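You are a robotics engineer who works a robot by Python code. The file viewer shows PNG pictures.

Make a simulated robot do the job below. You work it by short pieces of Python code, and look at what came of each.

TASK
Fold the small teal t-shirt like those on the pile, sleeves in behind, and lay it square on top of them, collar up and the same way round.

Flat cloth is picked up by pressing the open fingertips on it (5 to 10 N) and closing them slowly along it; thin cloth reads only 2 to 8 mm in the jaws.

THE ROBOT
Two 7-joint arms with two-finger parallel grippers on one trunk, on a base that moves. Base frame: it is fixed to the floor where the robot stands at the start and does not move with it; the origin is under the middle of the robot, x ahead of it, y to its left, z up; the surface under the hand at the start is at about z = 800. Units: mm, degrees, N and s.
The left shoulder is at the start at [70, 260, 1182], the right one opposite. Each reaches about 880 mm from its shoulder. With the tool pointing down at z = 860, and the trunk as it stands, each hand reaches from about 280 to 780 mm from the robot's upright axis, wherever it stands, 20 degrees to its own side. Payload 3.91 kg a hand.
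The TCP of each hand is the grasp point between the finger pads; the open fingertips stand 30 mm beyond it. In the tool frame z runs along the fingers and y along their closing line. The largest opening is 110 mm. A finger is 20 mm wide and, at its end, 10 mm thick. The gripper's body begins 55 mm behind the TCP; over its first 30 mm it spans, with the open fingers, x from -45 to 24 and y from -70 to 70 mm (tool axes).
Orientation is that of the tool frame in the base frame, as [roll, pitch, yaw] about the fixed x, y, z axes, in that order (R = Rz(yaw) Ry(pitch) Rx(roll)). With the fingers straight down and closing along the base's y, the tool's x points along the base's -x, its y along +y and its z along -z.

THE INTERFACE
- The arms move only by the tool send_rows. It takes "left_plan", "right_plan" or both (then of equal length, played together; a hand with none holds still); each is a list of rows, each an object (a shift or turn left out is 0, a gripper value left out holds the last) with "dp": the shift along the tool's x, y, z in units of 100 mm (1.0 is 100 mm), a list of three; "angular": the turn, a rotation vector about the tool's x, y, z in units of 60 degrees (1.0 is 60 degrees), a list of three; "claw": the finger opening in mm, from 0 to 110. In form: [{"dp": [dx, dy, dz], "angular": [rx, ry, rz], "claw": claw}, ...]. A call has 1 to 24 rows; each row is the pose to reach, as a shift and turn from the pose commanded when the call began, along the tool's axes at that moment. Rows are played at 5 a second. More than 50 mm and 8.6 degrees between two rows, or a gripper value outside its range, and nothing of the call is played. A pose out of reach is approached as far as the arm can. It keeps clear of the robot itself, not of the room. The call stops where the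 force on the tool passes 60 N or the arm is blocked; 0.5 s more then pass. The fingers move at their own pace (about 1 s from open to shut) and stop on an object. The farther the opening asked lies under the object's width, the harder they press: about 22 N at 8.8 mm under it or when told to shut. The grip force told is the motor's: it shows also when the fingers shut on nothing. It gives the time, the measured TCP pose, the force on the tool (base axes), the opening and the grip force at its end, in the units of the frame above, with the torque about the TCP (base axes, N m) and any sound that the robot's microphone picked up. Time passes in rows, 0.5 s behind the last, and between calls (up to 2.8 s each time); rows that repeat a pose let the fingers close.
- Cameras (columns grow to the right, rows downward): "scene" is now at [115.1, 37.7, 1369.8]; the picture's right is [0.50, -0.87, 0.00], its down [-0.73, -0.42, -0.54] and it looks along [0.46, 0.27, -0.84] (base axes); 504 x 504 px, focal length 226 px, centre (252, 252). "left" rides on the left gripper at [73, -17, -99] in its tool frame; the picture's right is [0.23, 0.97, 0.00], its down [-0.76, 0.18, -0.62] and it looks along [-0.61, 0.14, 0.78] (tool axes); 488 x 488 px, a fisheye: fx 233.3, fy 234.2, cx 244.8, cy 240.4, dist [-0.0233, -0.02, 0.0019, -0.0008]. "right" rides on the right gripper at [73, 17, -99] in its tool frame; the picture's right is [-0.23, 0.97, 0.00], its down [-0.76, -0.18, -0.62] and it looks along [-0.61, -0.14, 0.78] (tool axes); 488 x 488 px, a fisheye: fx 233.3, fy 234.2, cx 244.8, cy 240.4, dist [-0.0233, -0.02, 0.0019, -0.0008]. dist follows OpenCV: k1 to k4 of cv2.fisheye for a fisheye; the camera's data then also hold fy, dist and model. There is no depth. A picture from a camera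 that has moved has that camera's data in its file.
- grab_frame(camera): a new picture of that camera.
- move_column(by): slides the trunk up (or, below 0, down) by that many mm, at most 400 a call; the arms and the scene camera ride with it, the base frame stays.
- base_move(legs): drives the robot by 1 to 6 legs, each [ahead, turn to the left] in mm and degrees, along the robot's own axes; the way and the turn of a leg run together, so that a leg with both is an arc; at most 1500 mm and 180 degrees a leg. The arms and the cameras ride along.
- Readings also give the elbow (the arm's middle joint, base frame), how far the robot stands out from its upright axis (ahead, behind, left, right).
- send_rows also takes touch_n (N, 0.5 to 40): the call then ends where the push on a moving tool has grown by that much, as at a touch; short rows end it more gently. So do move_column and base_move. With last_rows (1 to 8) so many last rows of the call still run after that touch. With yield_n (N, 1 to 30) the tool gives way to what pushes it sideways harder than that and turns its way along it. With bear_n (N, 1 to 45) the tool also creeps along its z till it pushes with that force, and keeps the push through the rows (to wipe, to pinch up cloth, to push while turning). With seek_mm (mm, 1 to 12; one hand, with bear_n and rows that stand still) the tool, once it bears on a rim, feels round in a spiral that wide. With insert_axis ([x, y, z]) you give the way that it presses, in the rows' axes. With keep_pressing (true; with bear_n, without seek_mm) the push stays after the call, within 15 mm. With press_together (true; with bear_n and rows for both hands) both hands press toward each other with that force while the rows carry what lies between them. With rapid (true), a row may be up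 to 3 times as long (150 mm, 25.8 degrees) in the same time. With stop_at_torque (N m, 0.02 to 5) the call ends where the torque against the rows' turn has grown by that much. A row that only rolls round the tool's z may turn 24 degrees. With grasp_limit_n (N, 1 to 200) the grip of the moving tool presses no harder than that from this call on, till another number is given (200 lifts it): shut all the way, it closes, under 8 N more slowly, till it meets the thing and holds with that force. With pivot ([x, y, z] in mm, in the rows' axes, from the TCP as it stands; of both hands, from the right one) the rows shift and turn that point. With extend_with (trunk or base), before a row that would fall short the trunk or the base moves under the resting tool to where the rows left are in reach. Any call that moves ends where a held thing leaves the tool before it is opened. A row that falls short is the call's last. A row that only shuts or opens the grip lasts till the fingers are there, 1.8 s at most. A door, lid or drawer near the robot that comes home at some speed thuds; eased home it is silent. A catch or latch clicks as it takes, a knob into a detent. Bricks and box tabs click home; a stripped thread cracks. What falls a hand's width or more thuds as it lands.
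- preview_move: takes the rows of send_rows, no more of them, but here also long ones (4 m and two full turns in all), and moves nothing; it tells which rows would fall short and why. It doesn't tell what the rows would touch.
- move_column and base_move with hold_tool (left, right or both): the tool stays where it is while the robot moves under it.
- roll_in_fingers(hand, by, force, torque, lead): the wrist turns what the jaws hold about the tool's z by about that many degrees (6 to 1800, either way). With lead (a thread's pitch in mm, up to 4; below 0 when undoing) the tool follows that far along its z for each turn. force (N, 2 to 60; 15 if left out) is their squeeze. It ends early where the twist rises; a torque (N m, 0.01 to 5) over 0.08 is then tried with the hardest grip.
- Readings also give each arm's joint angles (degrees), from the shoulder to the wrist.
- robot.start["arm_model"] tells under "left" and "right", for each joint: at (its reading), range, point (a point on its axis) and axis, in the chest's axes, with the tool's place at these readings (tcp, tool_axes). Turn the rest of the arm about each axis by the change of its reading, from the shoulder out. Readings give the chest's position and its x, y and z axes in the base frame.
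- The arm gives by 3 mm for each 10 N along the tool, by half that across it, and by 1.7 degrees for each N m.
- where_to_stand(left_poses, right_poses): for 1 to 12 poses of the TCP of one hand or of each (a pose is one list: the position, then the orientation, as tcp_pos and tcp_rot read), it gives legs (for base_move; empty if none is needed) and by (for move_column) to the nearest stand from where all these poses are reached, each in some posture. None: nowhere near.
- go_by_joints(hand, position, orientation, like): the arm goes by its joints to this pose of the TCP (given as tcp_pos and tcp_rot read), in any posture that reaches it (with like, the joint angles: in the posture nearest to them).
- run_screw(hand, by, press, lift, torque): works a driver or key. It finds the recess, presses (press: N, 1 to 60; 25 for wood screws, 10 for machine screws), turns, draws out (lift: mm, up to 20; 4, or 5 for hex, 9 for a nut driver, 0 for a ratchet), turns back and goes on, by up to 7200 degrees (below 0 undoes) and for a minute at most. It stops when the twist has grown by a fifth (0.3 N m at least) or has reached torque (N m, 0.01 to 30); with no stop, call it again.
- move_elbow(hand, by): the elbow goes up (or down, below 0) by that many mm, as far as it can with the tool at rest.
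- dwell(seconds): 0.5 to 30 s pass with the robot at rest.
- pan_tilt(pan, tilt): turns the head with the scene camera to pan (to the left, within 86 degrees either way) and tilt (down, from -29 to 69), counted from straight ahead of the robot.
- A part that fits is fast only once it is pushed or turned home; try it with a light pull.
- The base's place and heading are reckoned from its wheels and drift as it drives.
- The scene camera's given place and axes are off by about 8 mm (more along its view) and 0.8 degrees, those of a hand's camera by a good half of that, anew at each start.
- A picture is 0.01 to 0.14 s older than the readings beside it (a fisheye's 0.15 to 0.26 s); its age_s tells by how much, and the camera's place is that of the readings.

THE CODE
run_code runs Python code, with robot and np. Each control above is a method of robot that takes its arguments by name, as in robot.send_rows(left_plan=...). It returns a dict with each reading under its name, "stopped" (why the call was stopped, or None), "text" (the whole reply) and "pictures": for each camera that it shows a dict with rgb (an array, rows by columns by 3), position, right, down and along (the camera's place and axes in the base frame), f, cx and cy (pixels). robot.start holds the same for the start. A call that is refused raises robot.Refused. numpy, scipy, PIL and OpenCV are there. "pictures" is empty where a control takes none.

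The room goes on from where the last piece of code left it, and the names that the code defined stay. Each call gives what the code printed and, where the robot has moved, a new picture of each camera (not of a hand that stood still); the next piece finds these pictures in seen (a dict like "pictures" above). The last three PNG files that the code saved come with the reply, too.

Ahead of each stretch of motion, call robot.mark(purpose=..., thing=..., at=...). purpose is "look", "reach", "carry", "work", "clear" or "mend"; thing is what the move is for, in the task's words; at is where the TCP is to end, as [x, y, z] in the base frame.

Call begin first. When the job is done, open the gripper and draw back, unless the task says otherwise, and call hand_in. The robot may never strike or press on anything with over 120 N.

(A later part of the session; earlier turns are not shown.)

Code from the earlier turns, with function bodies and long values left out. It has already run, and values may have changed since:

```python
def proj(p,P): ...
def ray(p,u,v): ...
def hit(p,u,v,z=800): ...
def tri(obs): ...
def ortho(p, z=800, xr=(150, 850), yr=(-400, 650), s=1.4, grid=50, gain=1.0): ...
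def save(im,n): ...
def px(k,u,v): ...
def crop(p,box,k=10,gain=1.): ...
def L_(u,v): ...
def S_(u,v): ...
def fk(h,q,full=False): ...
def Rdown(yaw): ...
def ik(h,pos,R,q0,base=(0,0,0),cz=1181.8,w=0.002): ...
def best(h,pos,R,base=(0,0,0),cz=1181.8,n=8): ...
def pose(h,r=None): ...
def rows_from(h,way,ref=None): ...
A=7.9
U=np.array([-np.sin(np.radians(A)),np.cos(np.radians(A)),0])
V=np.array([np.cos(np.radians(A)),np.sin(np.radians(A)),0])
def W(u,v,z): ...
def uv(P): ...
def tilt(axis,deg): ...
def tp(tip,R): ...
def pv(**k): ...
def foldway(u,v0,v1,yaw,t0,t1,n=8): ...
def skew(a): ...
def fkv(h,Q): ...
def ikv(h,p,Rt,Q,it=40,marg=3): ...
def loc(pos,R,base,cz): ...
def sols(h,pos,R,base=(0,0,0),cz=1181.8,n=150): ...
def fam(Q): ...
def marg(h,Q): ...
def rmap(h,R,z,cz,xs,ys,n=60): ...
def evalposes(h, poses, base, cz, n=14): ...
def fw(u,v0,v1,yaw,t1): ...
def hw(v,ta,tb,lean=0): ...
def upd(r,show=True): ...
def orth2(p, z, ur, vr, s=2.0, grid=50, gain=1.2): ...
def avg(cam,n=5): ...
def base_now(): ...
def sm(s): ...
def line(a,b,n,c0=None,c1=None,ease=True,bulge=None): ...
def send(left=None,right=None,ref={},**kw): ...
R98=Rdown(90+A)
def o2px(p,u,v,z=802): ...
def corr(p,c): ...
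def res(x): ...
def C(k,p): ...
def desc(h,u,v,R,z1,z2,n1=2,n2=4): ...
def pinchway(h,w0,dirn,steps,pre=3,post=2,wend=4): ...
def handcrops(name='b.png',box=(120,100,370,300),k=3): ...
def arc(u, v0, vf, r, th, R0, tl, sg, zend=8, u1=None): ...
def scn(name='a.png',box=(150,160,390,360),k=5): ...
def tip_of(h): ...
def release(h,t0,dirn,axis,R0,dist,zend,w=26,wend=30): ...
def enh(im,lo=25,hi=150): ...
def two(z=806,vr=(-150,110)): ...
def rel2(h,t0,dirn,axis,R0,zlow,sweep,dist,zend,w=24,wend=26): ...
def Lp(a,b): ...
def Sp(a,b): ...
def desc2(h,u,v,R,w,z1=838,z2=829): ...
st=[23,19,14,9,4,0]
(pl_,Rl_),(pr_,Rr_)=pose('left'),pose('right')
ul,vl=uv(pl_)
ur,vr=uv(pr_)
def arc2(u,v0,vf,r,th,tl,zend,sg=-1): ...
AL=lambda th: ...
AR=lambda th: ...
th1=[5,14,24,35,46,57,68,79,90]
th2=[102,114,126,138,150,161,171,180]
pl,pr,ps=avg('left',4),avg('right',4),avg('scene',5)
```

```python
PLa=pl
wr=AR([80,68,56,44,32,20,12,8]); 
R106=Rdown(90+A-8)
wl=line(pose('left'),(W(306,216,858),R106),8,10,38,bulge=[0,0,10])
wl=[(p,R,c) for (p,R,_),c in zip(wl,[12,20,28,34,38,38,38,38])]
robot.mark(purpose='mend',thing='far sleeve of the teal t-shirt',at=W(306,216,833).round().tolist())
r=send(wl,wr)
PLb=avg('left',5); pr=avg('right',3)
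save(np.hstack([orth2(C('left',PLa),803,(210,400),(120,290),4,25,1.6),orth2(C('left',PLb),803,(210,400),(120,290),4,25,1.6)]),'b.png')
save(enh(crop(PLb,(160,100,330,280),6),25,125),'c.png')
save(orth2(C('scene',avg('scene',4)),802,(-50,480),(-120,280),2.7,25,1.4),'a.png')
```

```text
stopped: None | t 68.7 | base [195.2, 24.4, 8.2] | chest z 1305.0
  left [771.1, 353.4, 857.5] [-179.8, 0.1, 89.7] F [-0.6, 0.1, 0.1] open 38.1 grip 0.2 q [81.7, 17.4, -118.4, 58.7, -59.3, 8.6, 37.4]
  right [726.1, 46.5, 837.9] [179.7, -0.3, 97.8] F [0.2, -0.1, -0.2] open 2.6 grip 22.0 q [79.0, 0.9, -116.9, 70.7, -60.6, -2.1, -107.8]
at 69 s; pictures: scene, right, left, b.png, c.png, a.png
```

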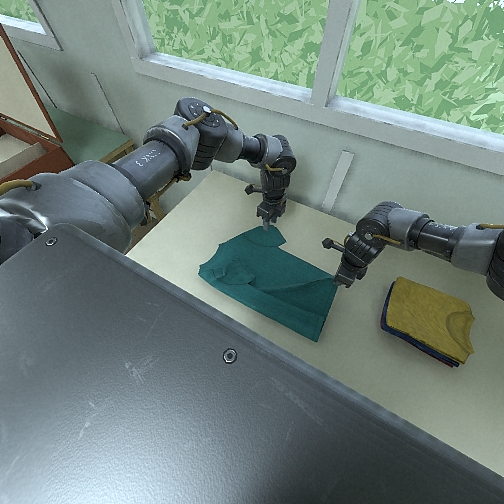

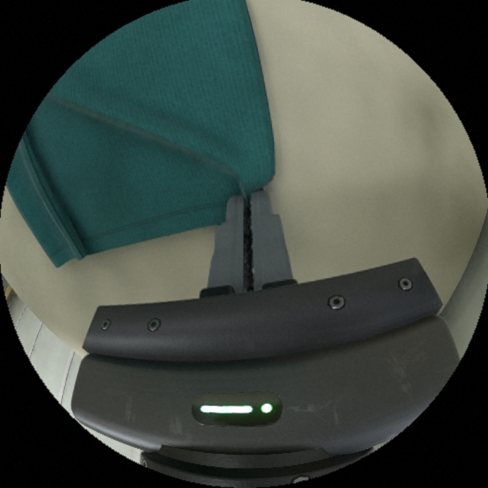

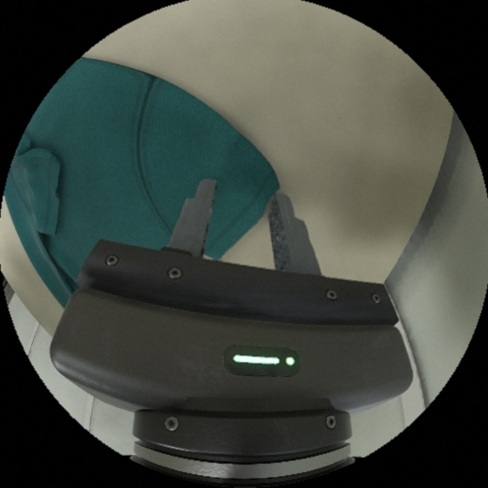

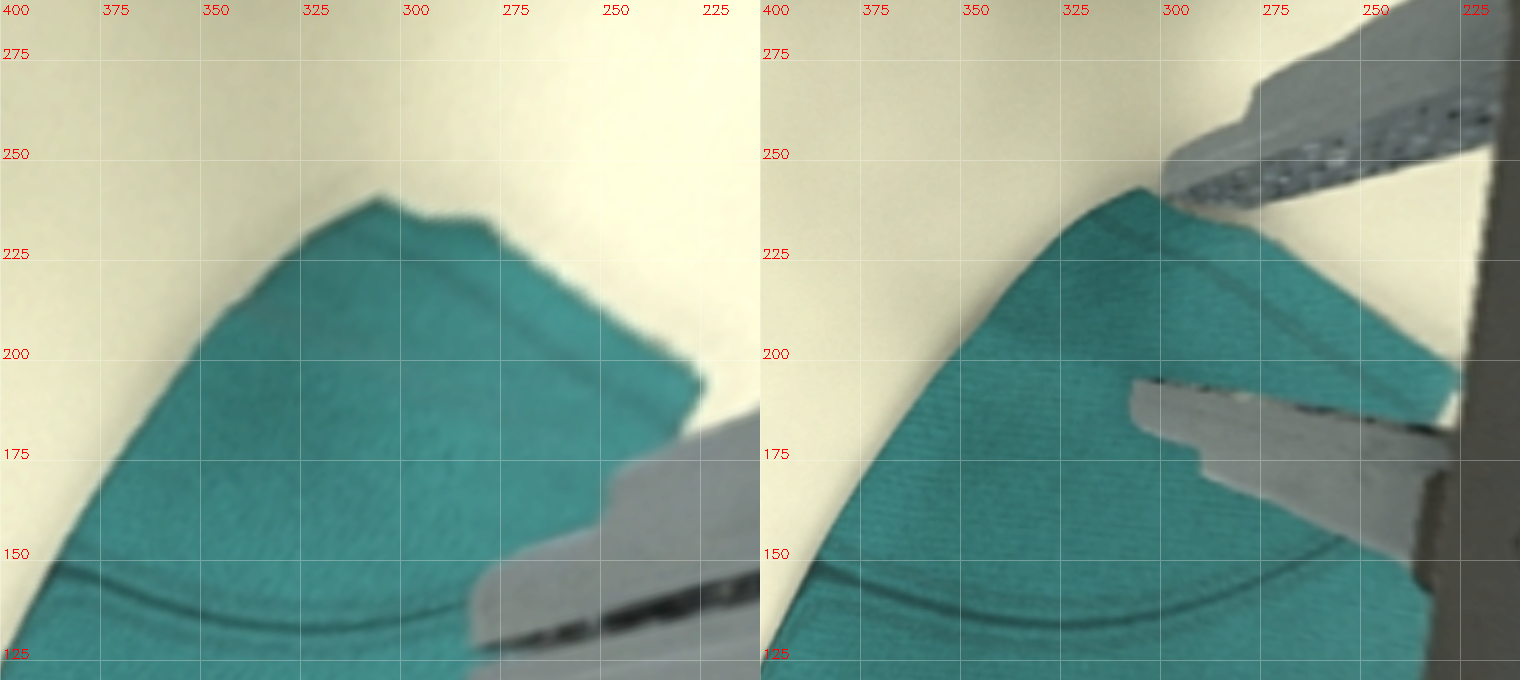

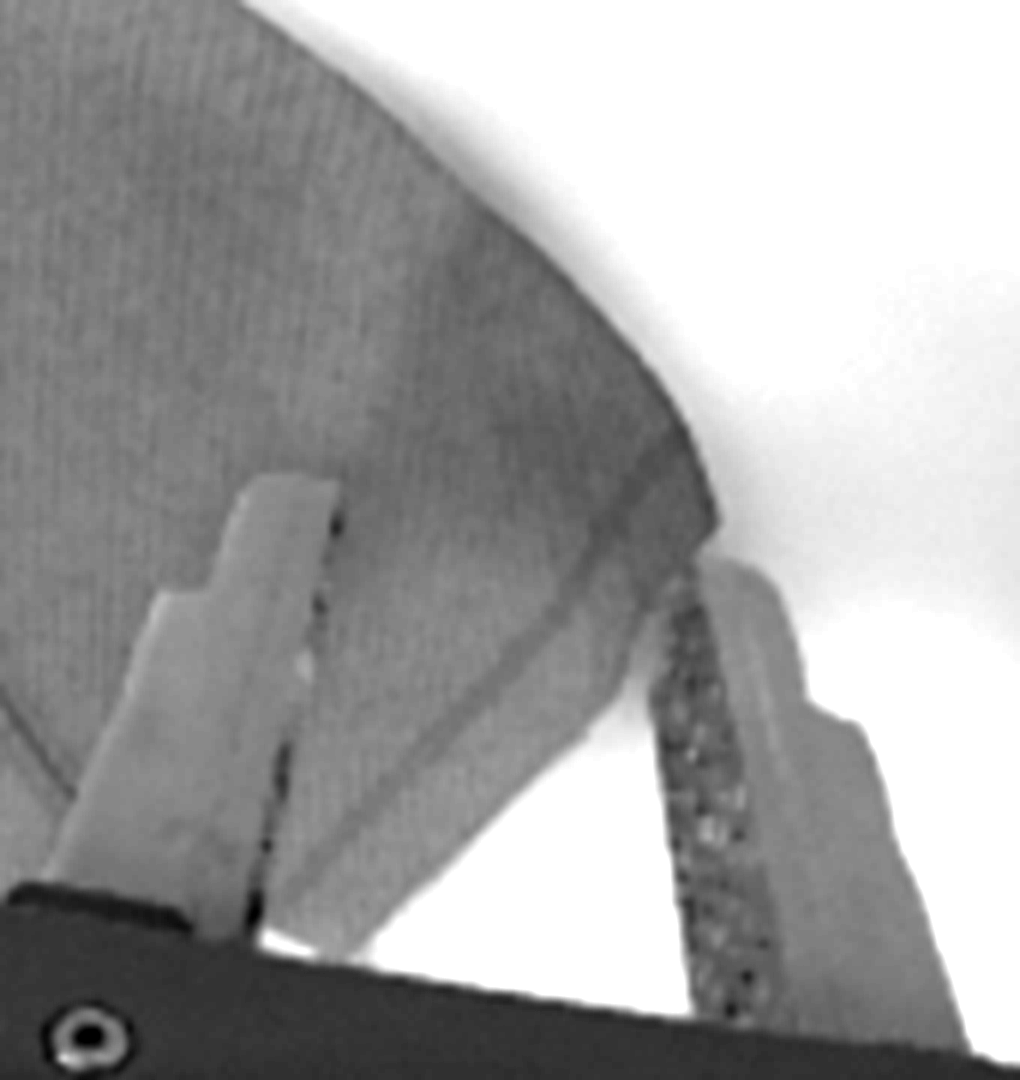

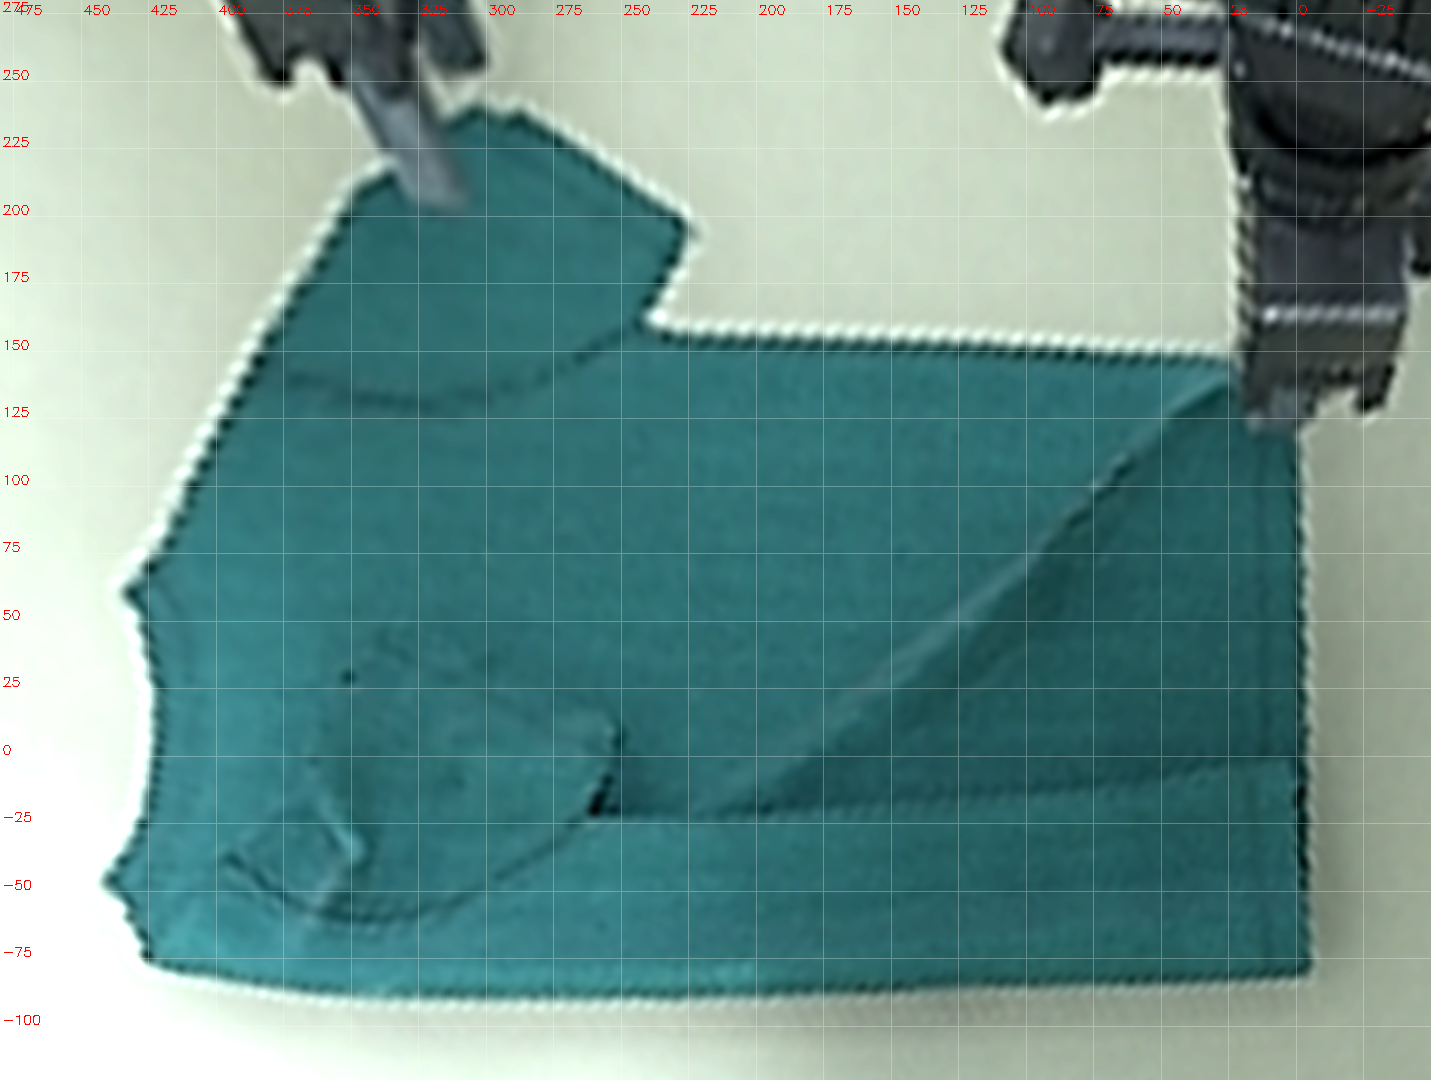

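```python
Rs=R106; dS=-(Rs[:,1]*np.sign(Rs[:,1]@V))
r=send(left=[(W(304,213,848),Rs,33),(W(303,212,840),Rs,33),(W(303,212,835),Rs,33)])
handcrops('a.png')
r=send(left=pinchway('left',33,dS,[29,24,19,14,9,4,0],pre=4,post=3),bear_n=8)
handcrops('b.png')
```

```text
stopped: None | t 69.6 | base [195.2, 24.4, 8.2] | chest z 1305.0
  left [767.0, 350.3, 834.2] [179.8, -0.3, 89.7] F [-0.3, 0.4, 0.2] open 33.1 grip 0.1 q [79.2, 16.6, -118.6, 57.2, -57.5, 7.1, 37.1]
  right [726.4, 46.3, 837.9] [179.7, -0.3, 97.8] F [-0.1, -0.3, 0.0] open 2.6 grip 22.1 q [79.0, 0.9, -116.9, 70.7, -60.6, -2.1, -107.8]
stopped: None | t 77.5 | base [195.2, 24.4, 8.2] | chest z 1305.0
  left [754.1, 349.7, 832.3] [179.8, -0.3, 90.2] F [1.4, 0.9, 6.8] open 5.9 grip 3.1 q [78.9, 18.6, -117.4, 61.4, -57.8, 4.3, 38.9]
  right [725.9, 46.1, 838.2] [179.6, -0.3, 97.8] F [0.0, -0.3, 0.0] open 2.6 grip 22.0 q [79.0, 0.9, -116.9, 70.7, -60.6, -2.1, -107.8]
at 78 s; pictures: scene, left, a.png, b.png
```

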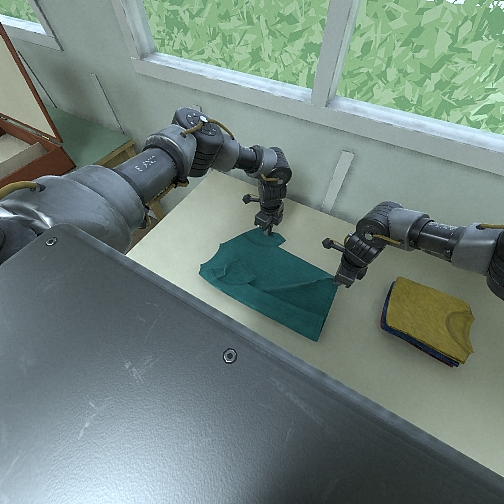

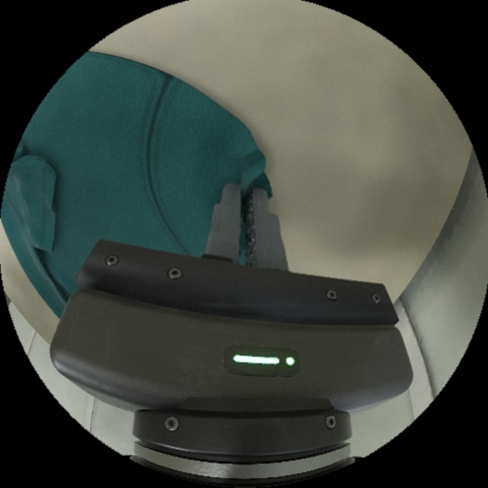

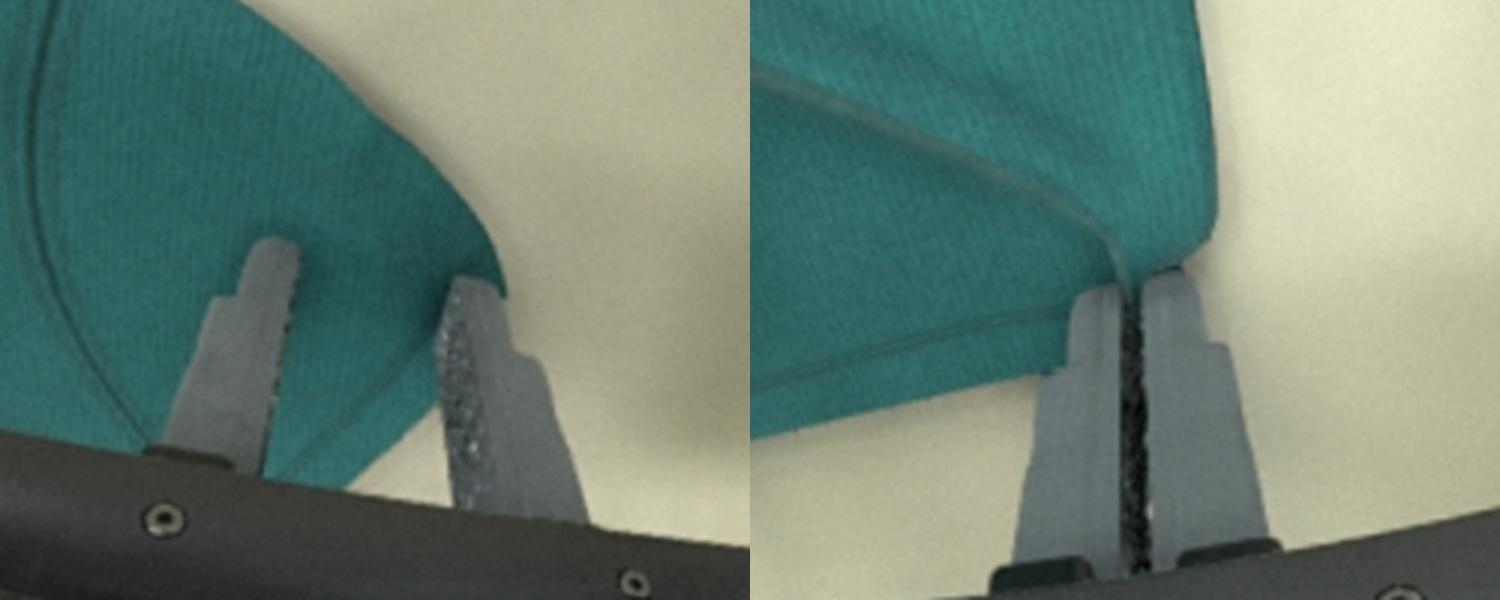

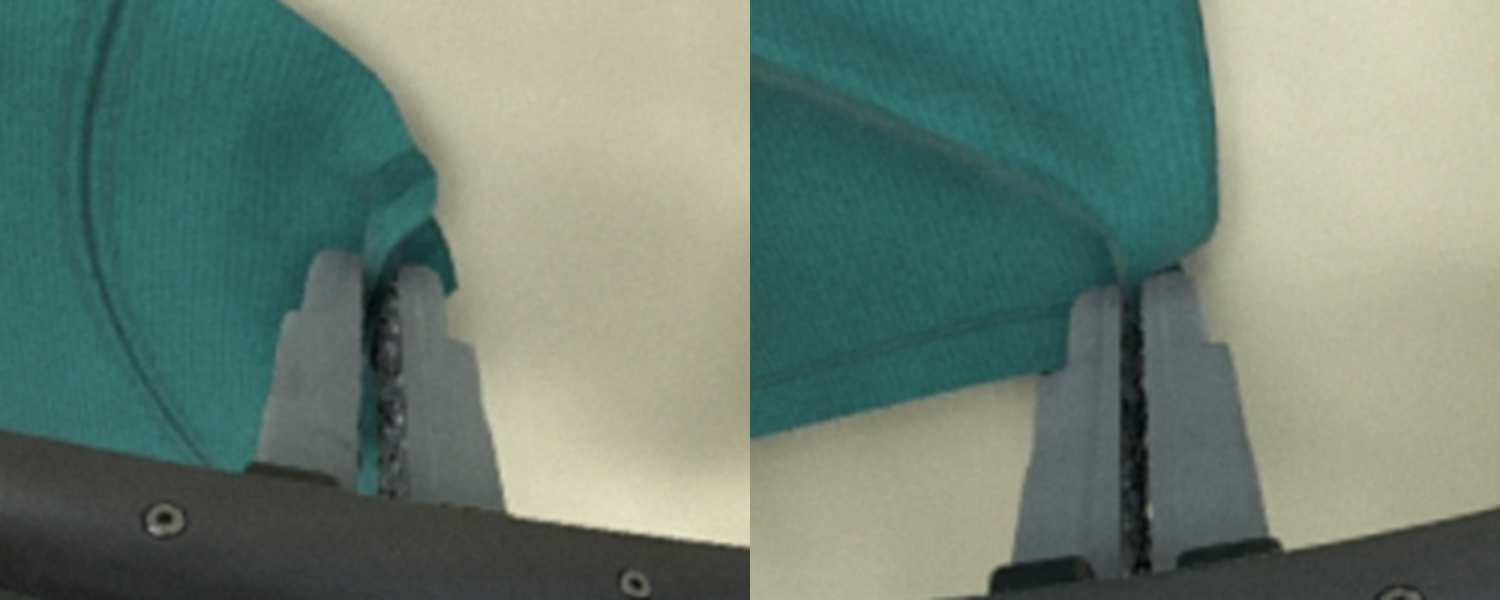

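```python
p0,R0=pose('left'); u0,v0=uv(p0); print(u0,v0)
r=send(left=[(p0+[0,0,3],R0,0),(p0+[0,0,7],R0,0)]+[(W(u0+24*f,v0-2*f,840+3*f),Rdown(90+A-8*(1-f)),0) for f in (.15,.35,.55,.75,.9,1)])
save(orth2(C('scene',avg('scene',4)),802,(-50,480),(-120,280),2.7,25,1.4),'a.png'); handcrops()
```

```text
304.2628114760706 198.80604003067182
stopped: None | t 79.6 | base [195.2, 24.4, 8.2] | chest z 1305.0
  left [748.2, 373.8, 839.7] [-179.8, -0.1, 97.7] F [0.0, -0.3, 0.3] open 5.8 grip 3.2 q [79.1, 22.1, -115.2, 63.0, -59.5, 3.6, 43.8]
  right [726.4, 46.6, 838.0] [179.7, -0.3, 97.8] F [0.3, -0.1, 0.2] open 2.6 grip 22.1 q [79.0, 0.9, -116.9, 70.7, -60.6, -2.1, -107.8]
at 80 s; pictures: scene, left, a.png, b.png
```

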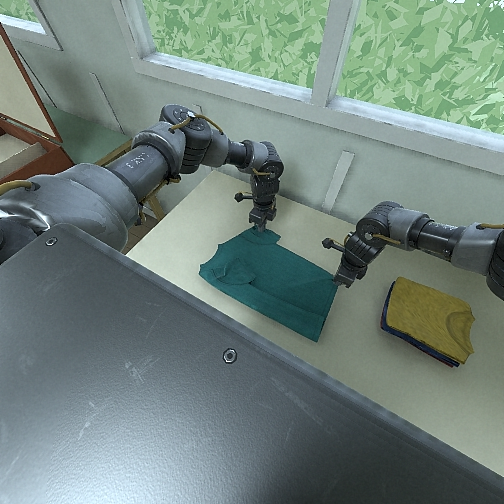

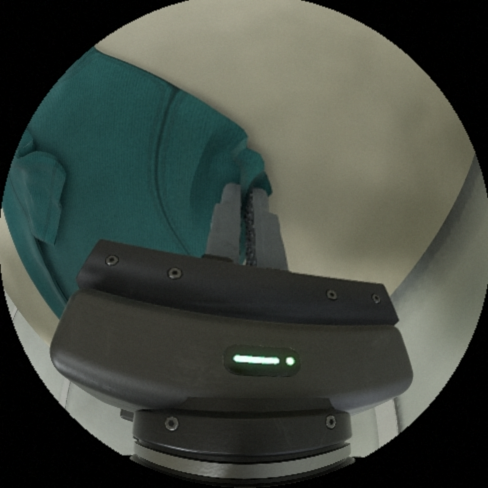

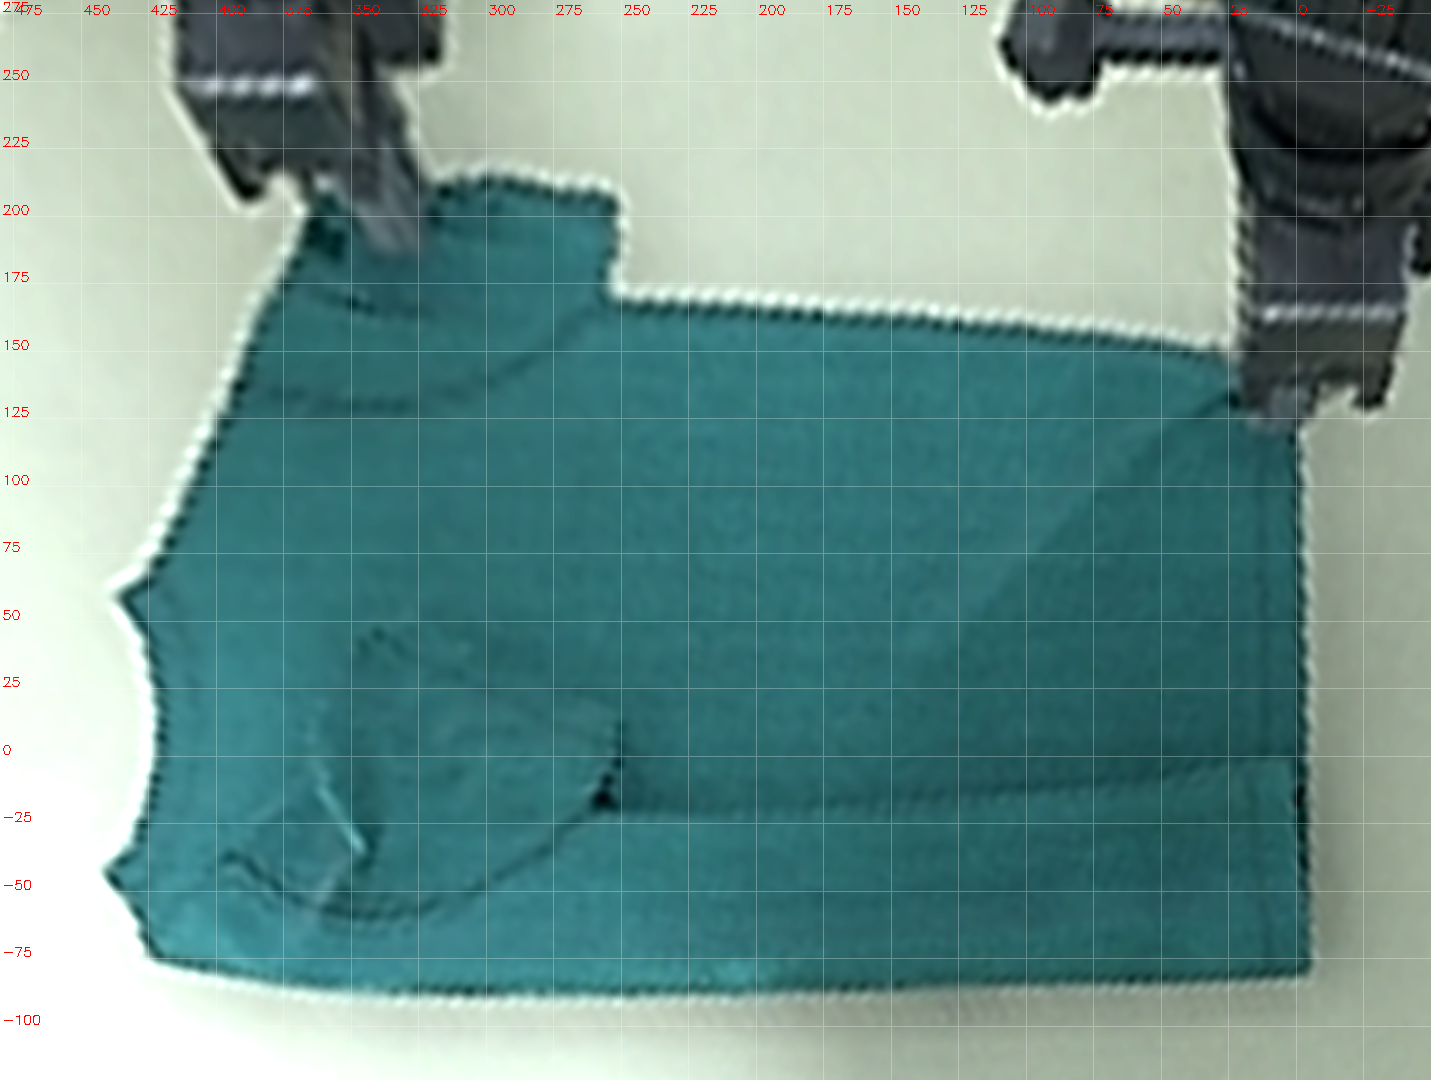

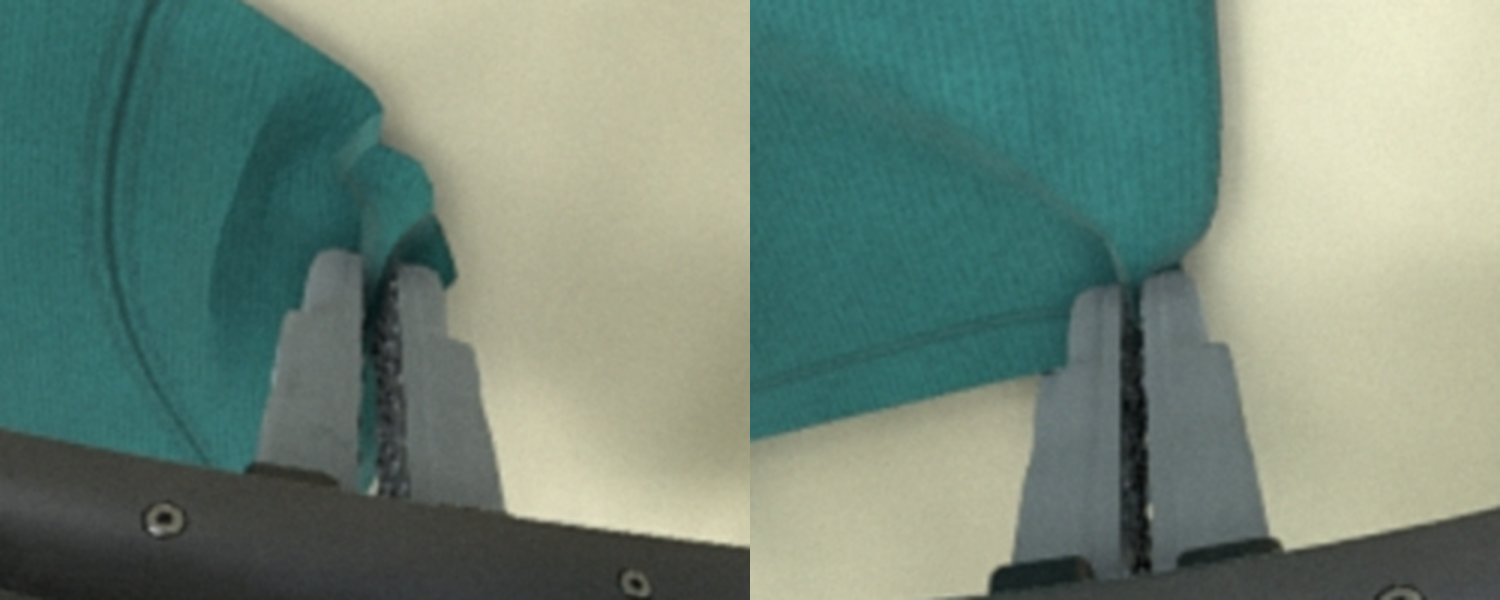

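```python
(pl_,Rl_),(pr_,Rr_)=pose('left'),pose('right'); ul,vl=uv(pl_); ur,vr=uv(pr_); print(ul,vl,ur,vr)
AL=lambda th:arc2(331,vl,100,98,th,24,15); AR=lambda th:arc2(7,vr,93,37,th,28,9)
th1=[14,24,35,46,57,68,79,90]
robot.mark(purpose='work',thing='fold the far side and sleeve of the teal t-shirt in',at=AL([180])[0][0].round().tolist())
r=send(AL(th1),AR(th1))
scn(box=(160,180,400,380))
pl,pr=avg('left',3),avg('right',3)
save(np.hstack([orth2(C('left',pl),803,(220,480),(-110,190),2.9,25,1.6),orth2(C('right',pr),803,(-40,220),(-110,190),2.9,25,1.6)]),'b.png')
```

```text
328.94501236173306 196.27444775706107 7.846607093768226 129.70948599511146
stopped: None | t 81.8 | base [195.2, 24.4, 8.2] | chest z 1303.7
  left [647.6, 362.4, 932.2] [171.5, -0.1, 97.9] F [-0.2, 0.2, 0.2] open 5.8 grip 3.2 q [88.4, 39.1, -111.5, 109.9, -66.0, -16.7, 68.6]
  right [685.4, 40.8, 871.1] [170.4, 0.1, 97.9] F [0.1, 0.0, 0.3] open 2.6 grip 22.4 q [82.2, 4.3, -115.4, 92.8, -64.2, -18.6, -91.7]
at 82 s; pictures: scene, right, left, a.png, b.png
```

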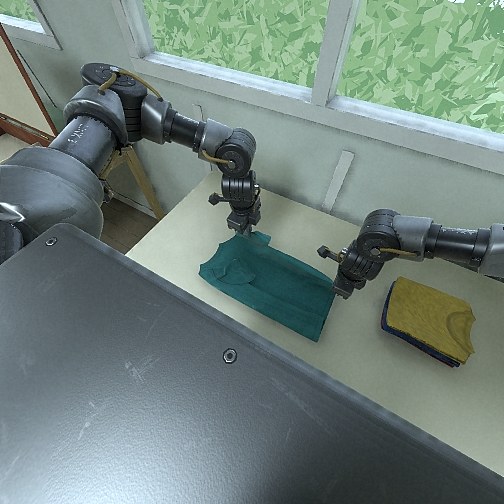

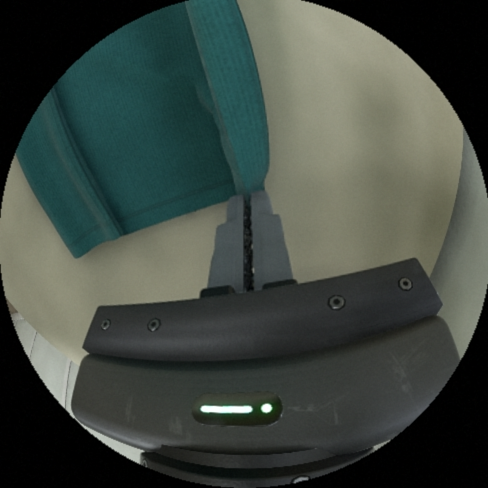

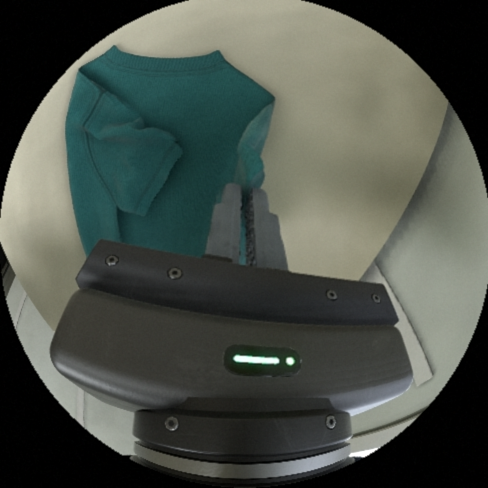

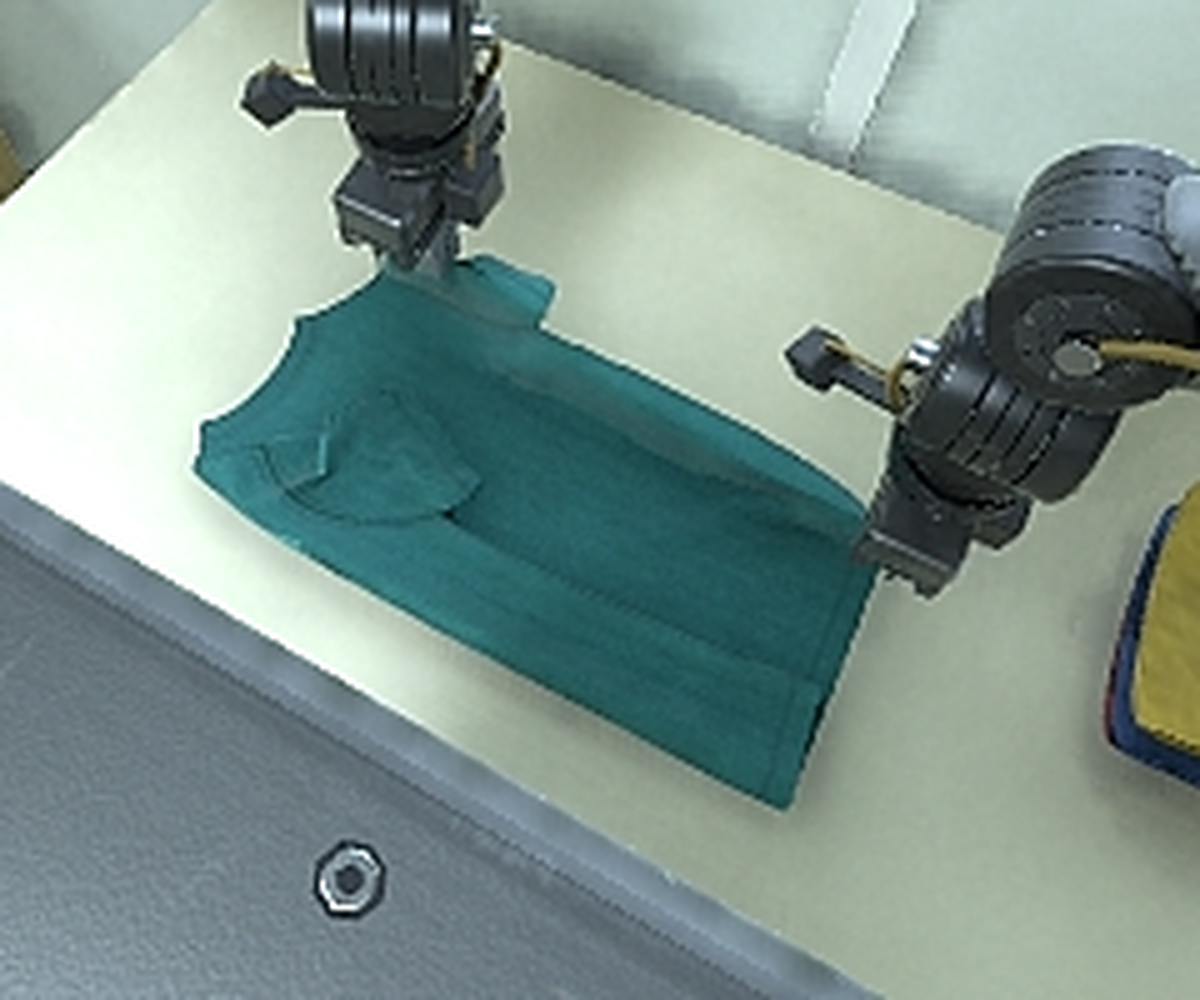

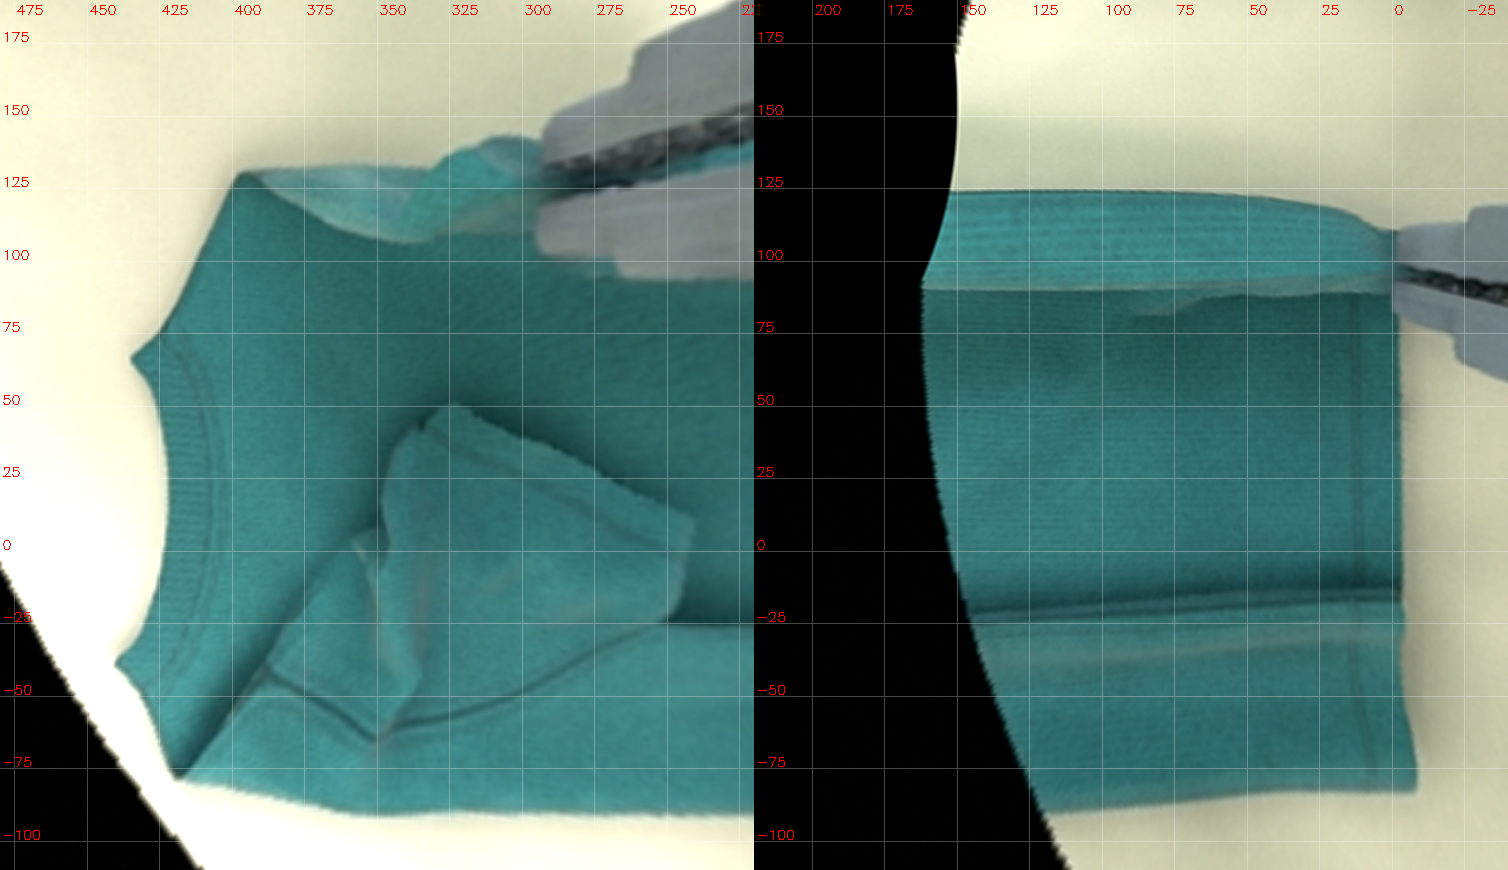

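```python
AL=lambda th:arc2(332,vl,101,96,th,24,15)
r=send(AL(th2),AR(th2))
scn(box=(160,180,400,380))
two(z=808,vr=(-110,150))
save(orth2(C('scene',avg('scene',4)),807,(-50,480),(-120,160),2.7,25,1.4),'c.png')
```

```text
stopped: None | t 84.1 | base [195.2, 24.4, 8.2] | chest z 1304.8
  left [546.8, 348.7, 845.0] [155.9, 0.2, 98.0] F [-0.3, 0.2, 1.1] open 5.6 grip 2.4 q [68.9, 45.0, -116.9, 124.7, -49.1, -57.9, 64.8]
  right [639.4, 33.1, 839.2] [152.0, 0.1, 98.0] F [-0.1, -0.2, 1.0] open 2.6 grip 22.0 q [76.1, -1.3, -123.9, 103.6, -69.7, -48.0, -71.0]
at 84 s; pictures: scene, right, left, a.png, b.png, c.png
```

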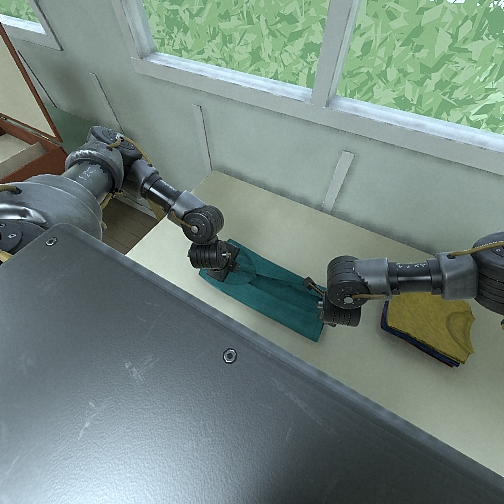

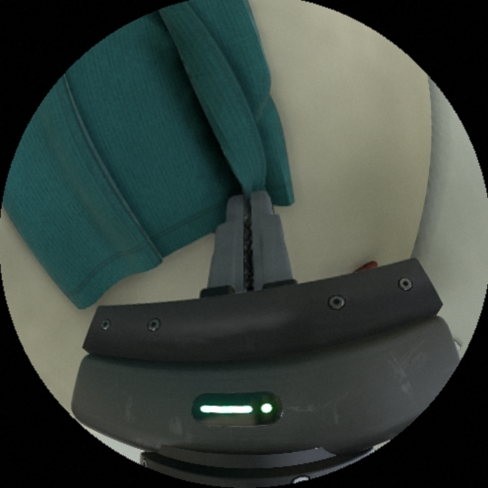

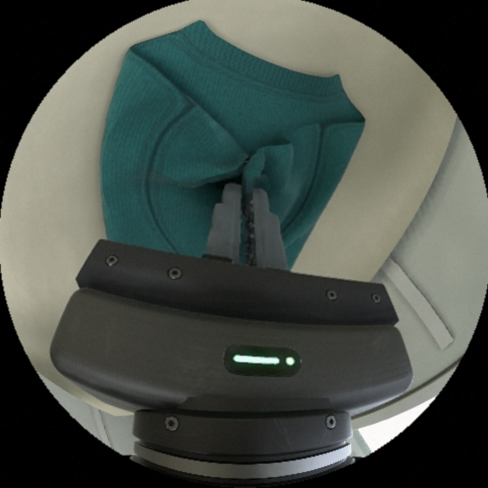

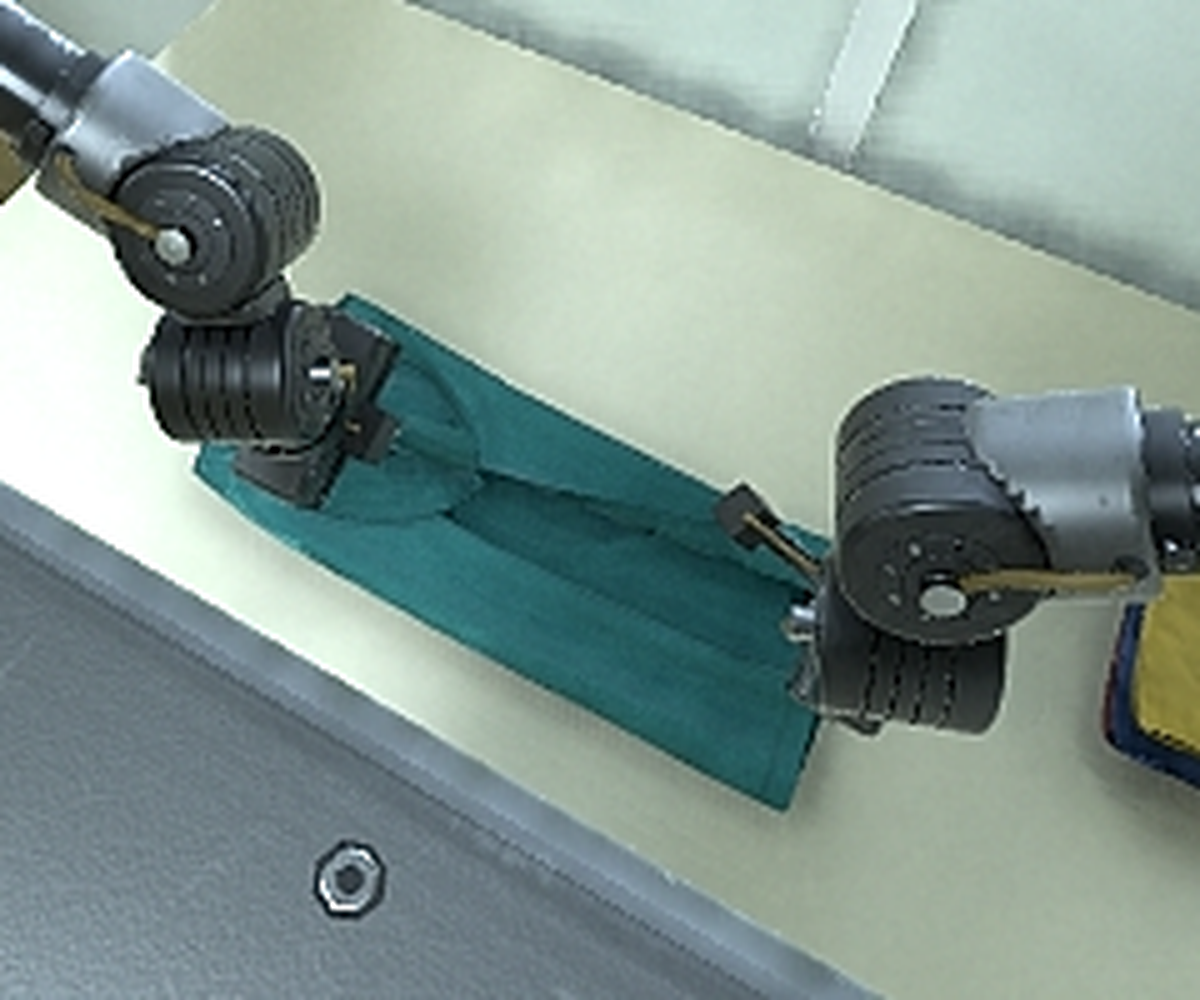

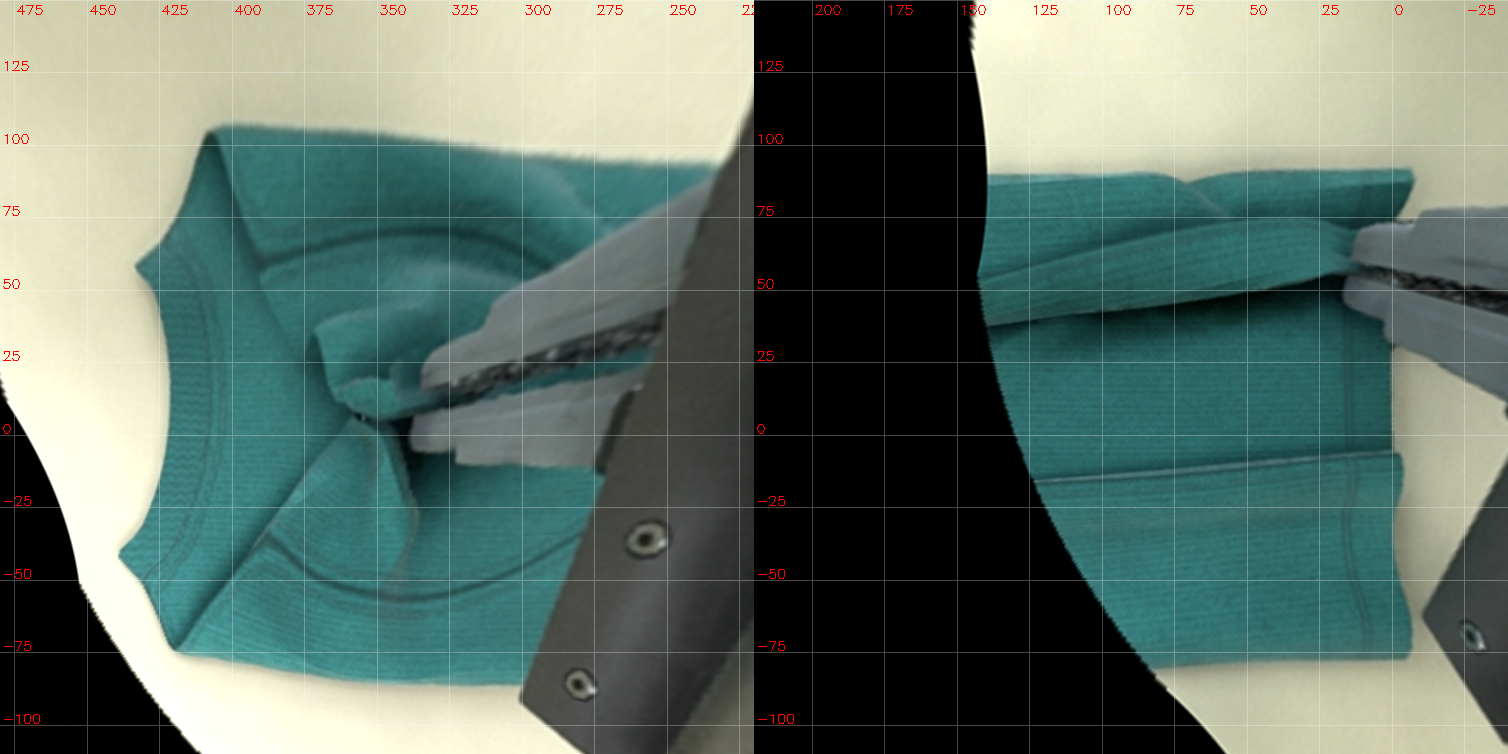

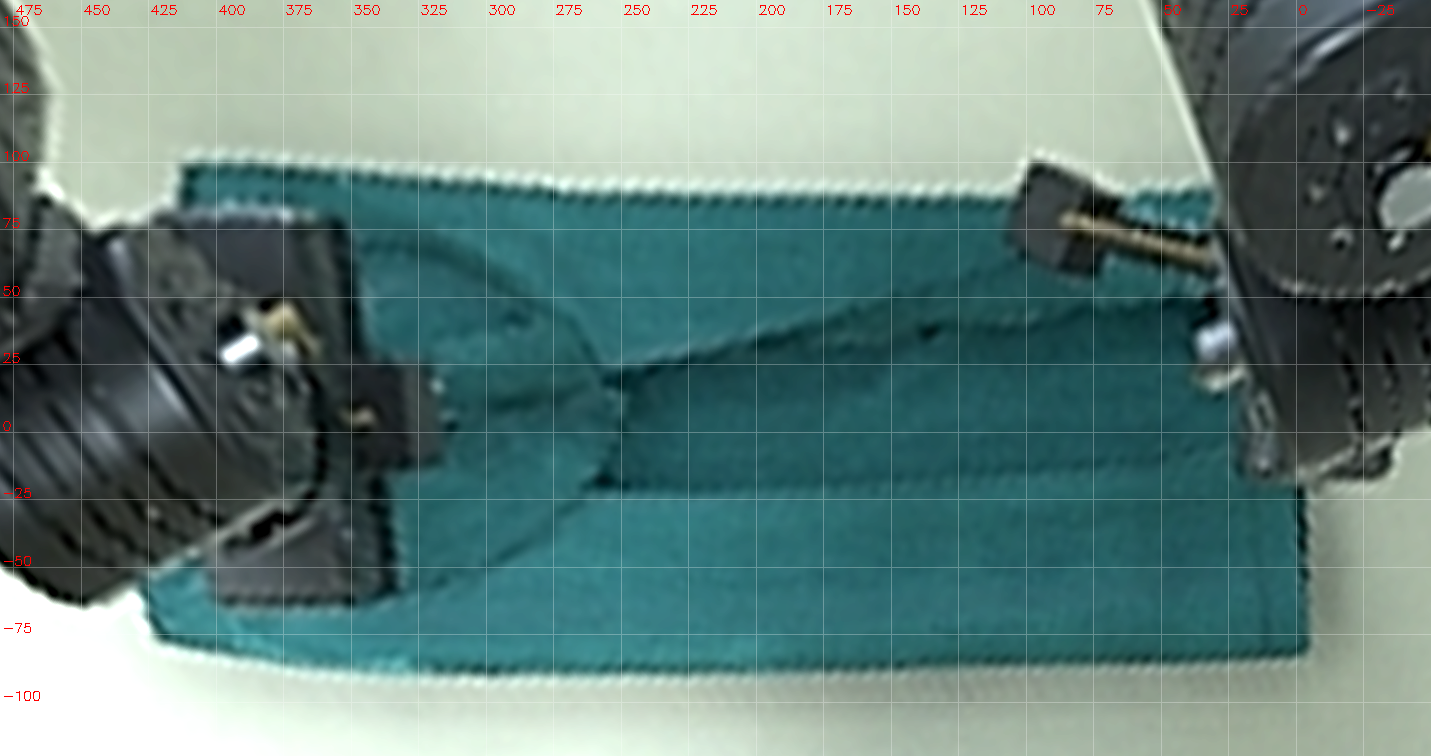

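```python
tl,tr=tip_of('left'),tip_of('right'); print(uv(tl),tl[2],uv(tr),tr[2])
def P_(t,dv,dz,tl_,c,du=0):
    R=tilt(U,tl_)@R98; return (tp(t+dv*V+du*U+[0,0,dz],R),R,c)
wl=[P_(tl,0,2,-24,14),P_(tl,0,5,-21,26),P_(tl,3,9,-15,38),P_(tl,8,11,-8,46),P_(tl,12,11,-2,46)]
wr=[P_(tr,0,1,-28,12),P_(tr,0,4,-24,22),P_(tr,1,7,-17,32),P_(tr,3,9,-10,40),P_(tr,5,9,-3,40)]
robot.mark(purpose='work',thing='smooth the far side and sleeve of the teal t-shirt',at=(tl-50*V+[0,0,30]).round().tolist())
r=send(wl,wr)
two(z=812,vr=(-110,150)); handcrops('a.png',(130,80,370,290),3)
```

```text
[331.6903451    5.58604575] 817.6151415219543 [ 6.41075537 55.76386744] 812.7116125584046
stopped: None | t 85.8 | base [195.2, 24.4, 8.2] | chest z 1304.7
  left [570.0, 351.0, 858.6] [178.1, 0.0, 97.9] F [-0.5, 0.1, 0.2] open 45.6 grip 0.0 q [77.8, 39.8, -113.5, 112.9, -63.3, -22.3, 69.8]
  right [656.9, 35.2, 851.2] [176.7, -0.3, 97.9] F [0.2, -0.4, -0.4] open 40.5 grip 0.1 q [79.5, 4.7, -115.3, 92.2, -63.7, -14.7, -92.7]
at 86 s; pictures: scene, right, left, b.png, a.png
```

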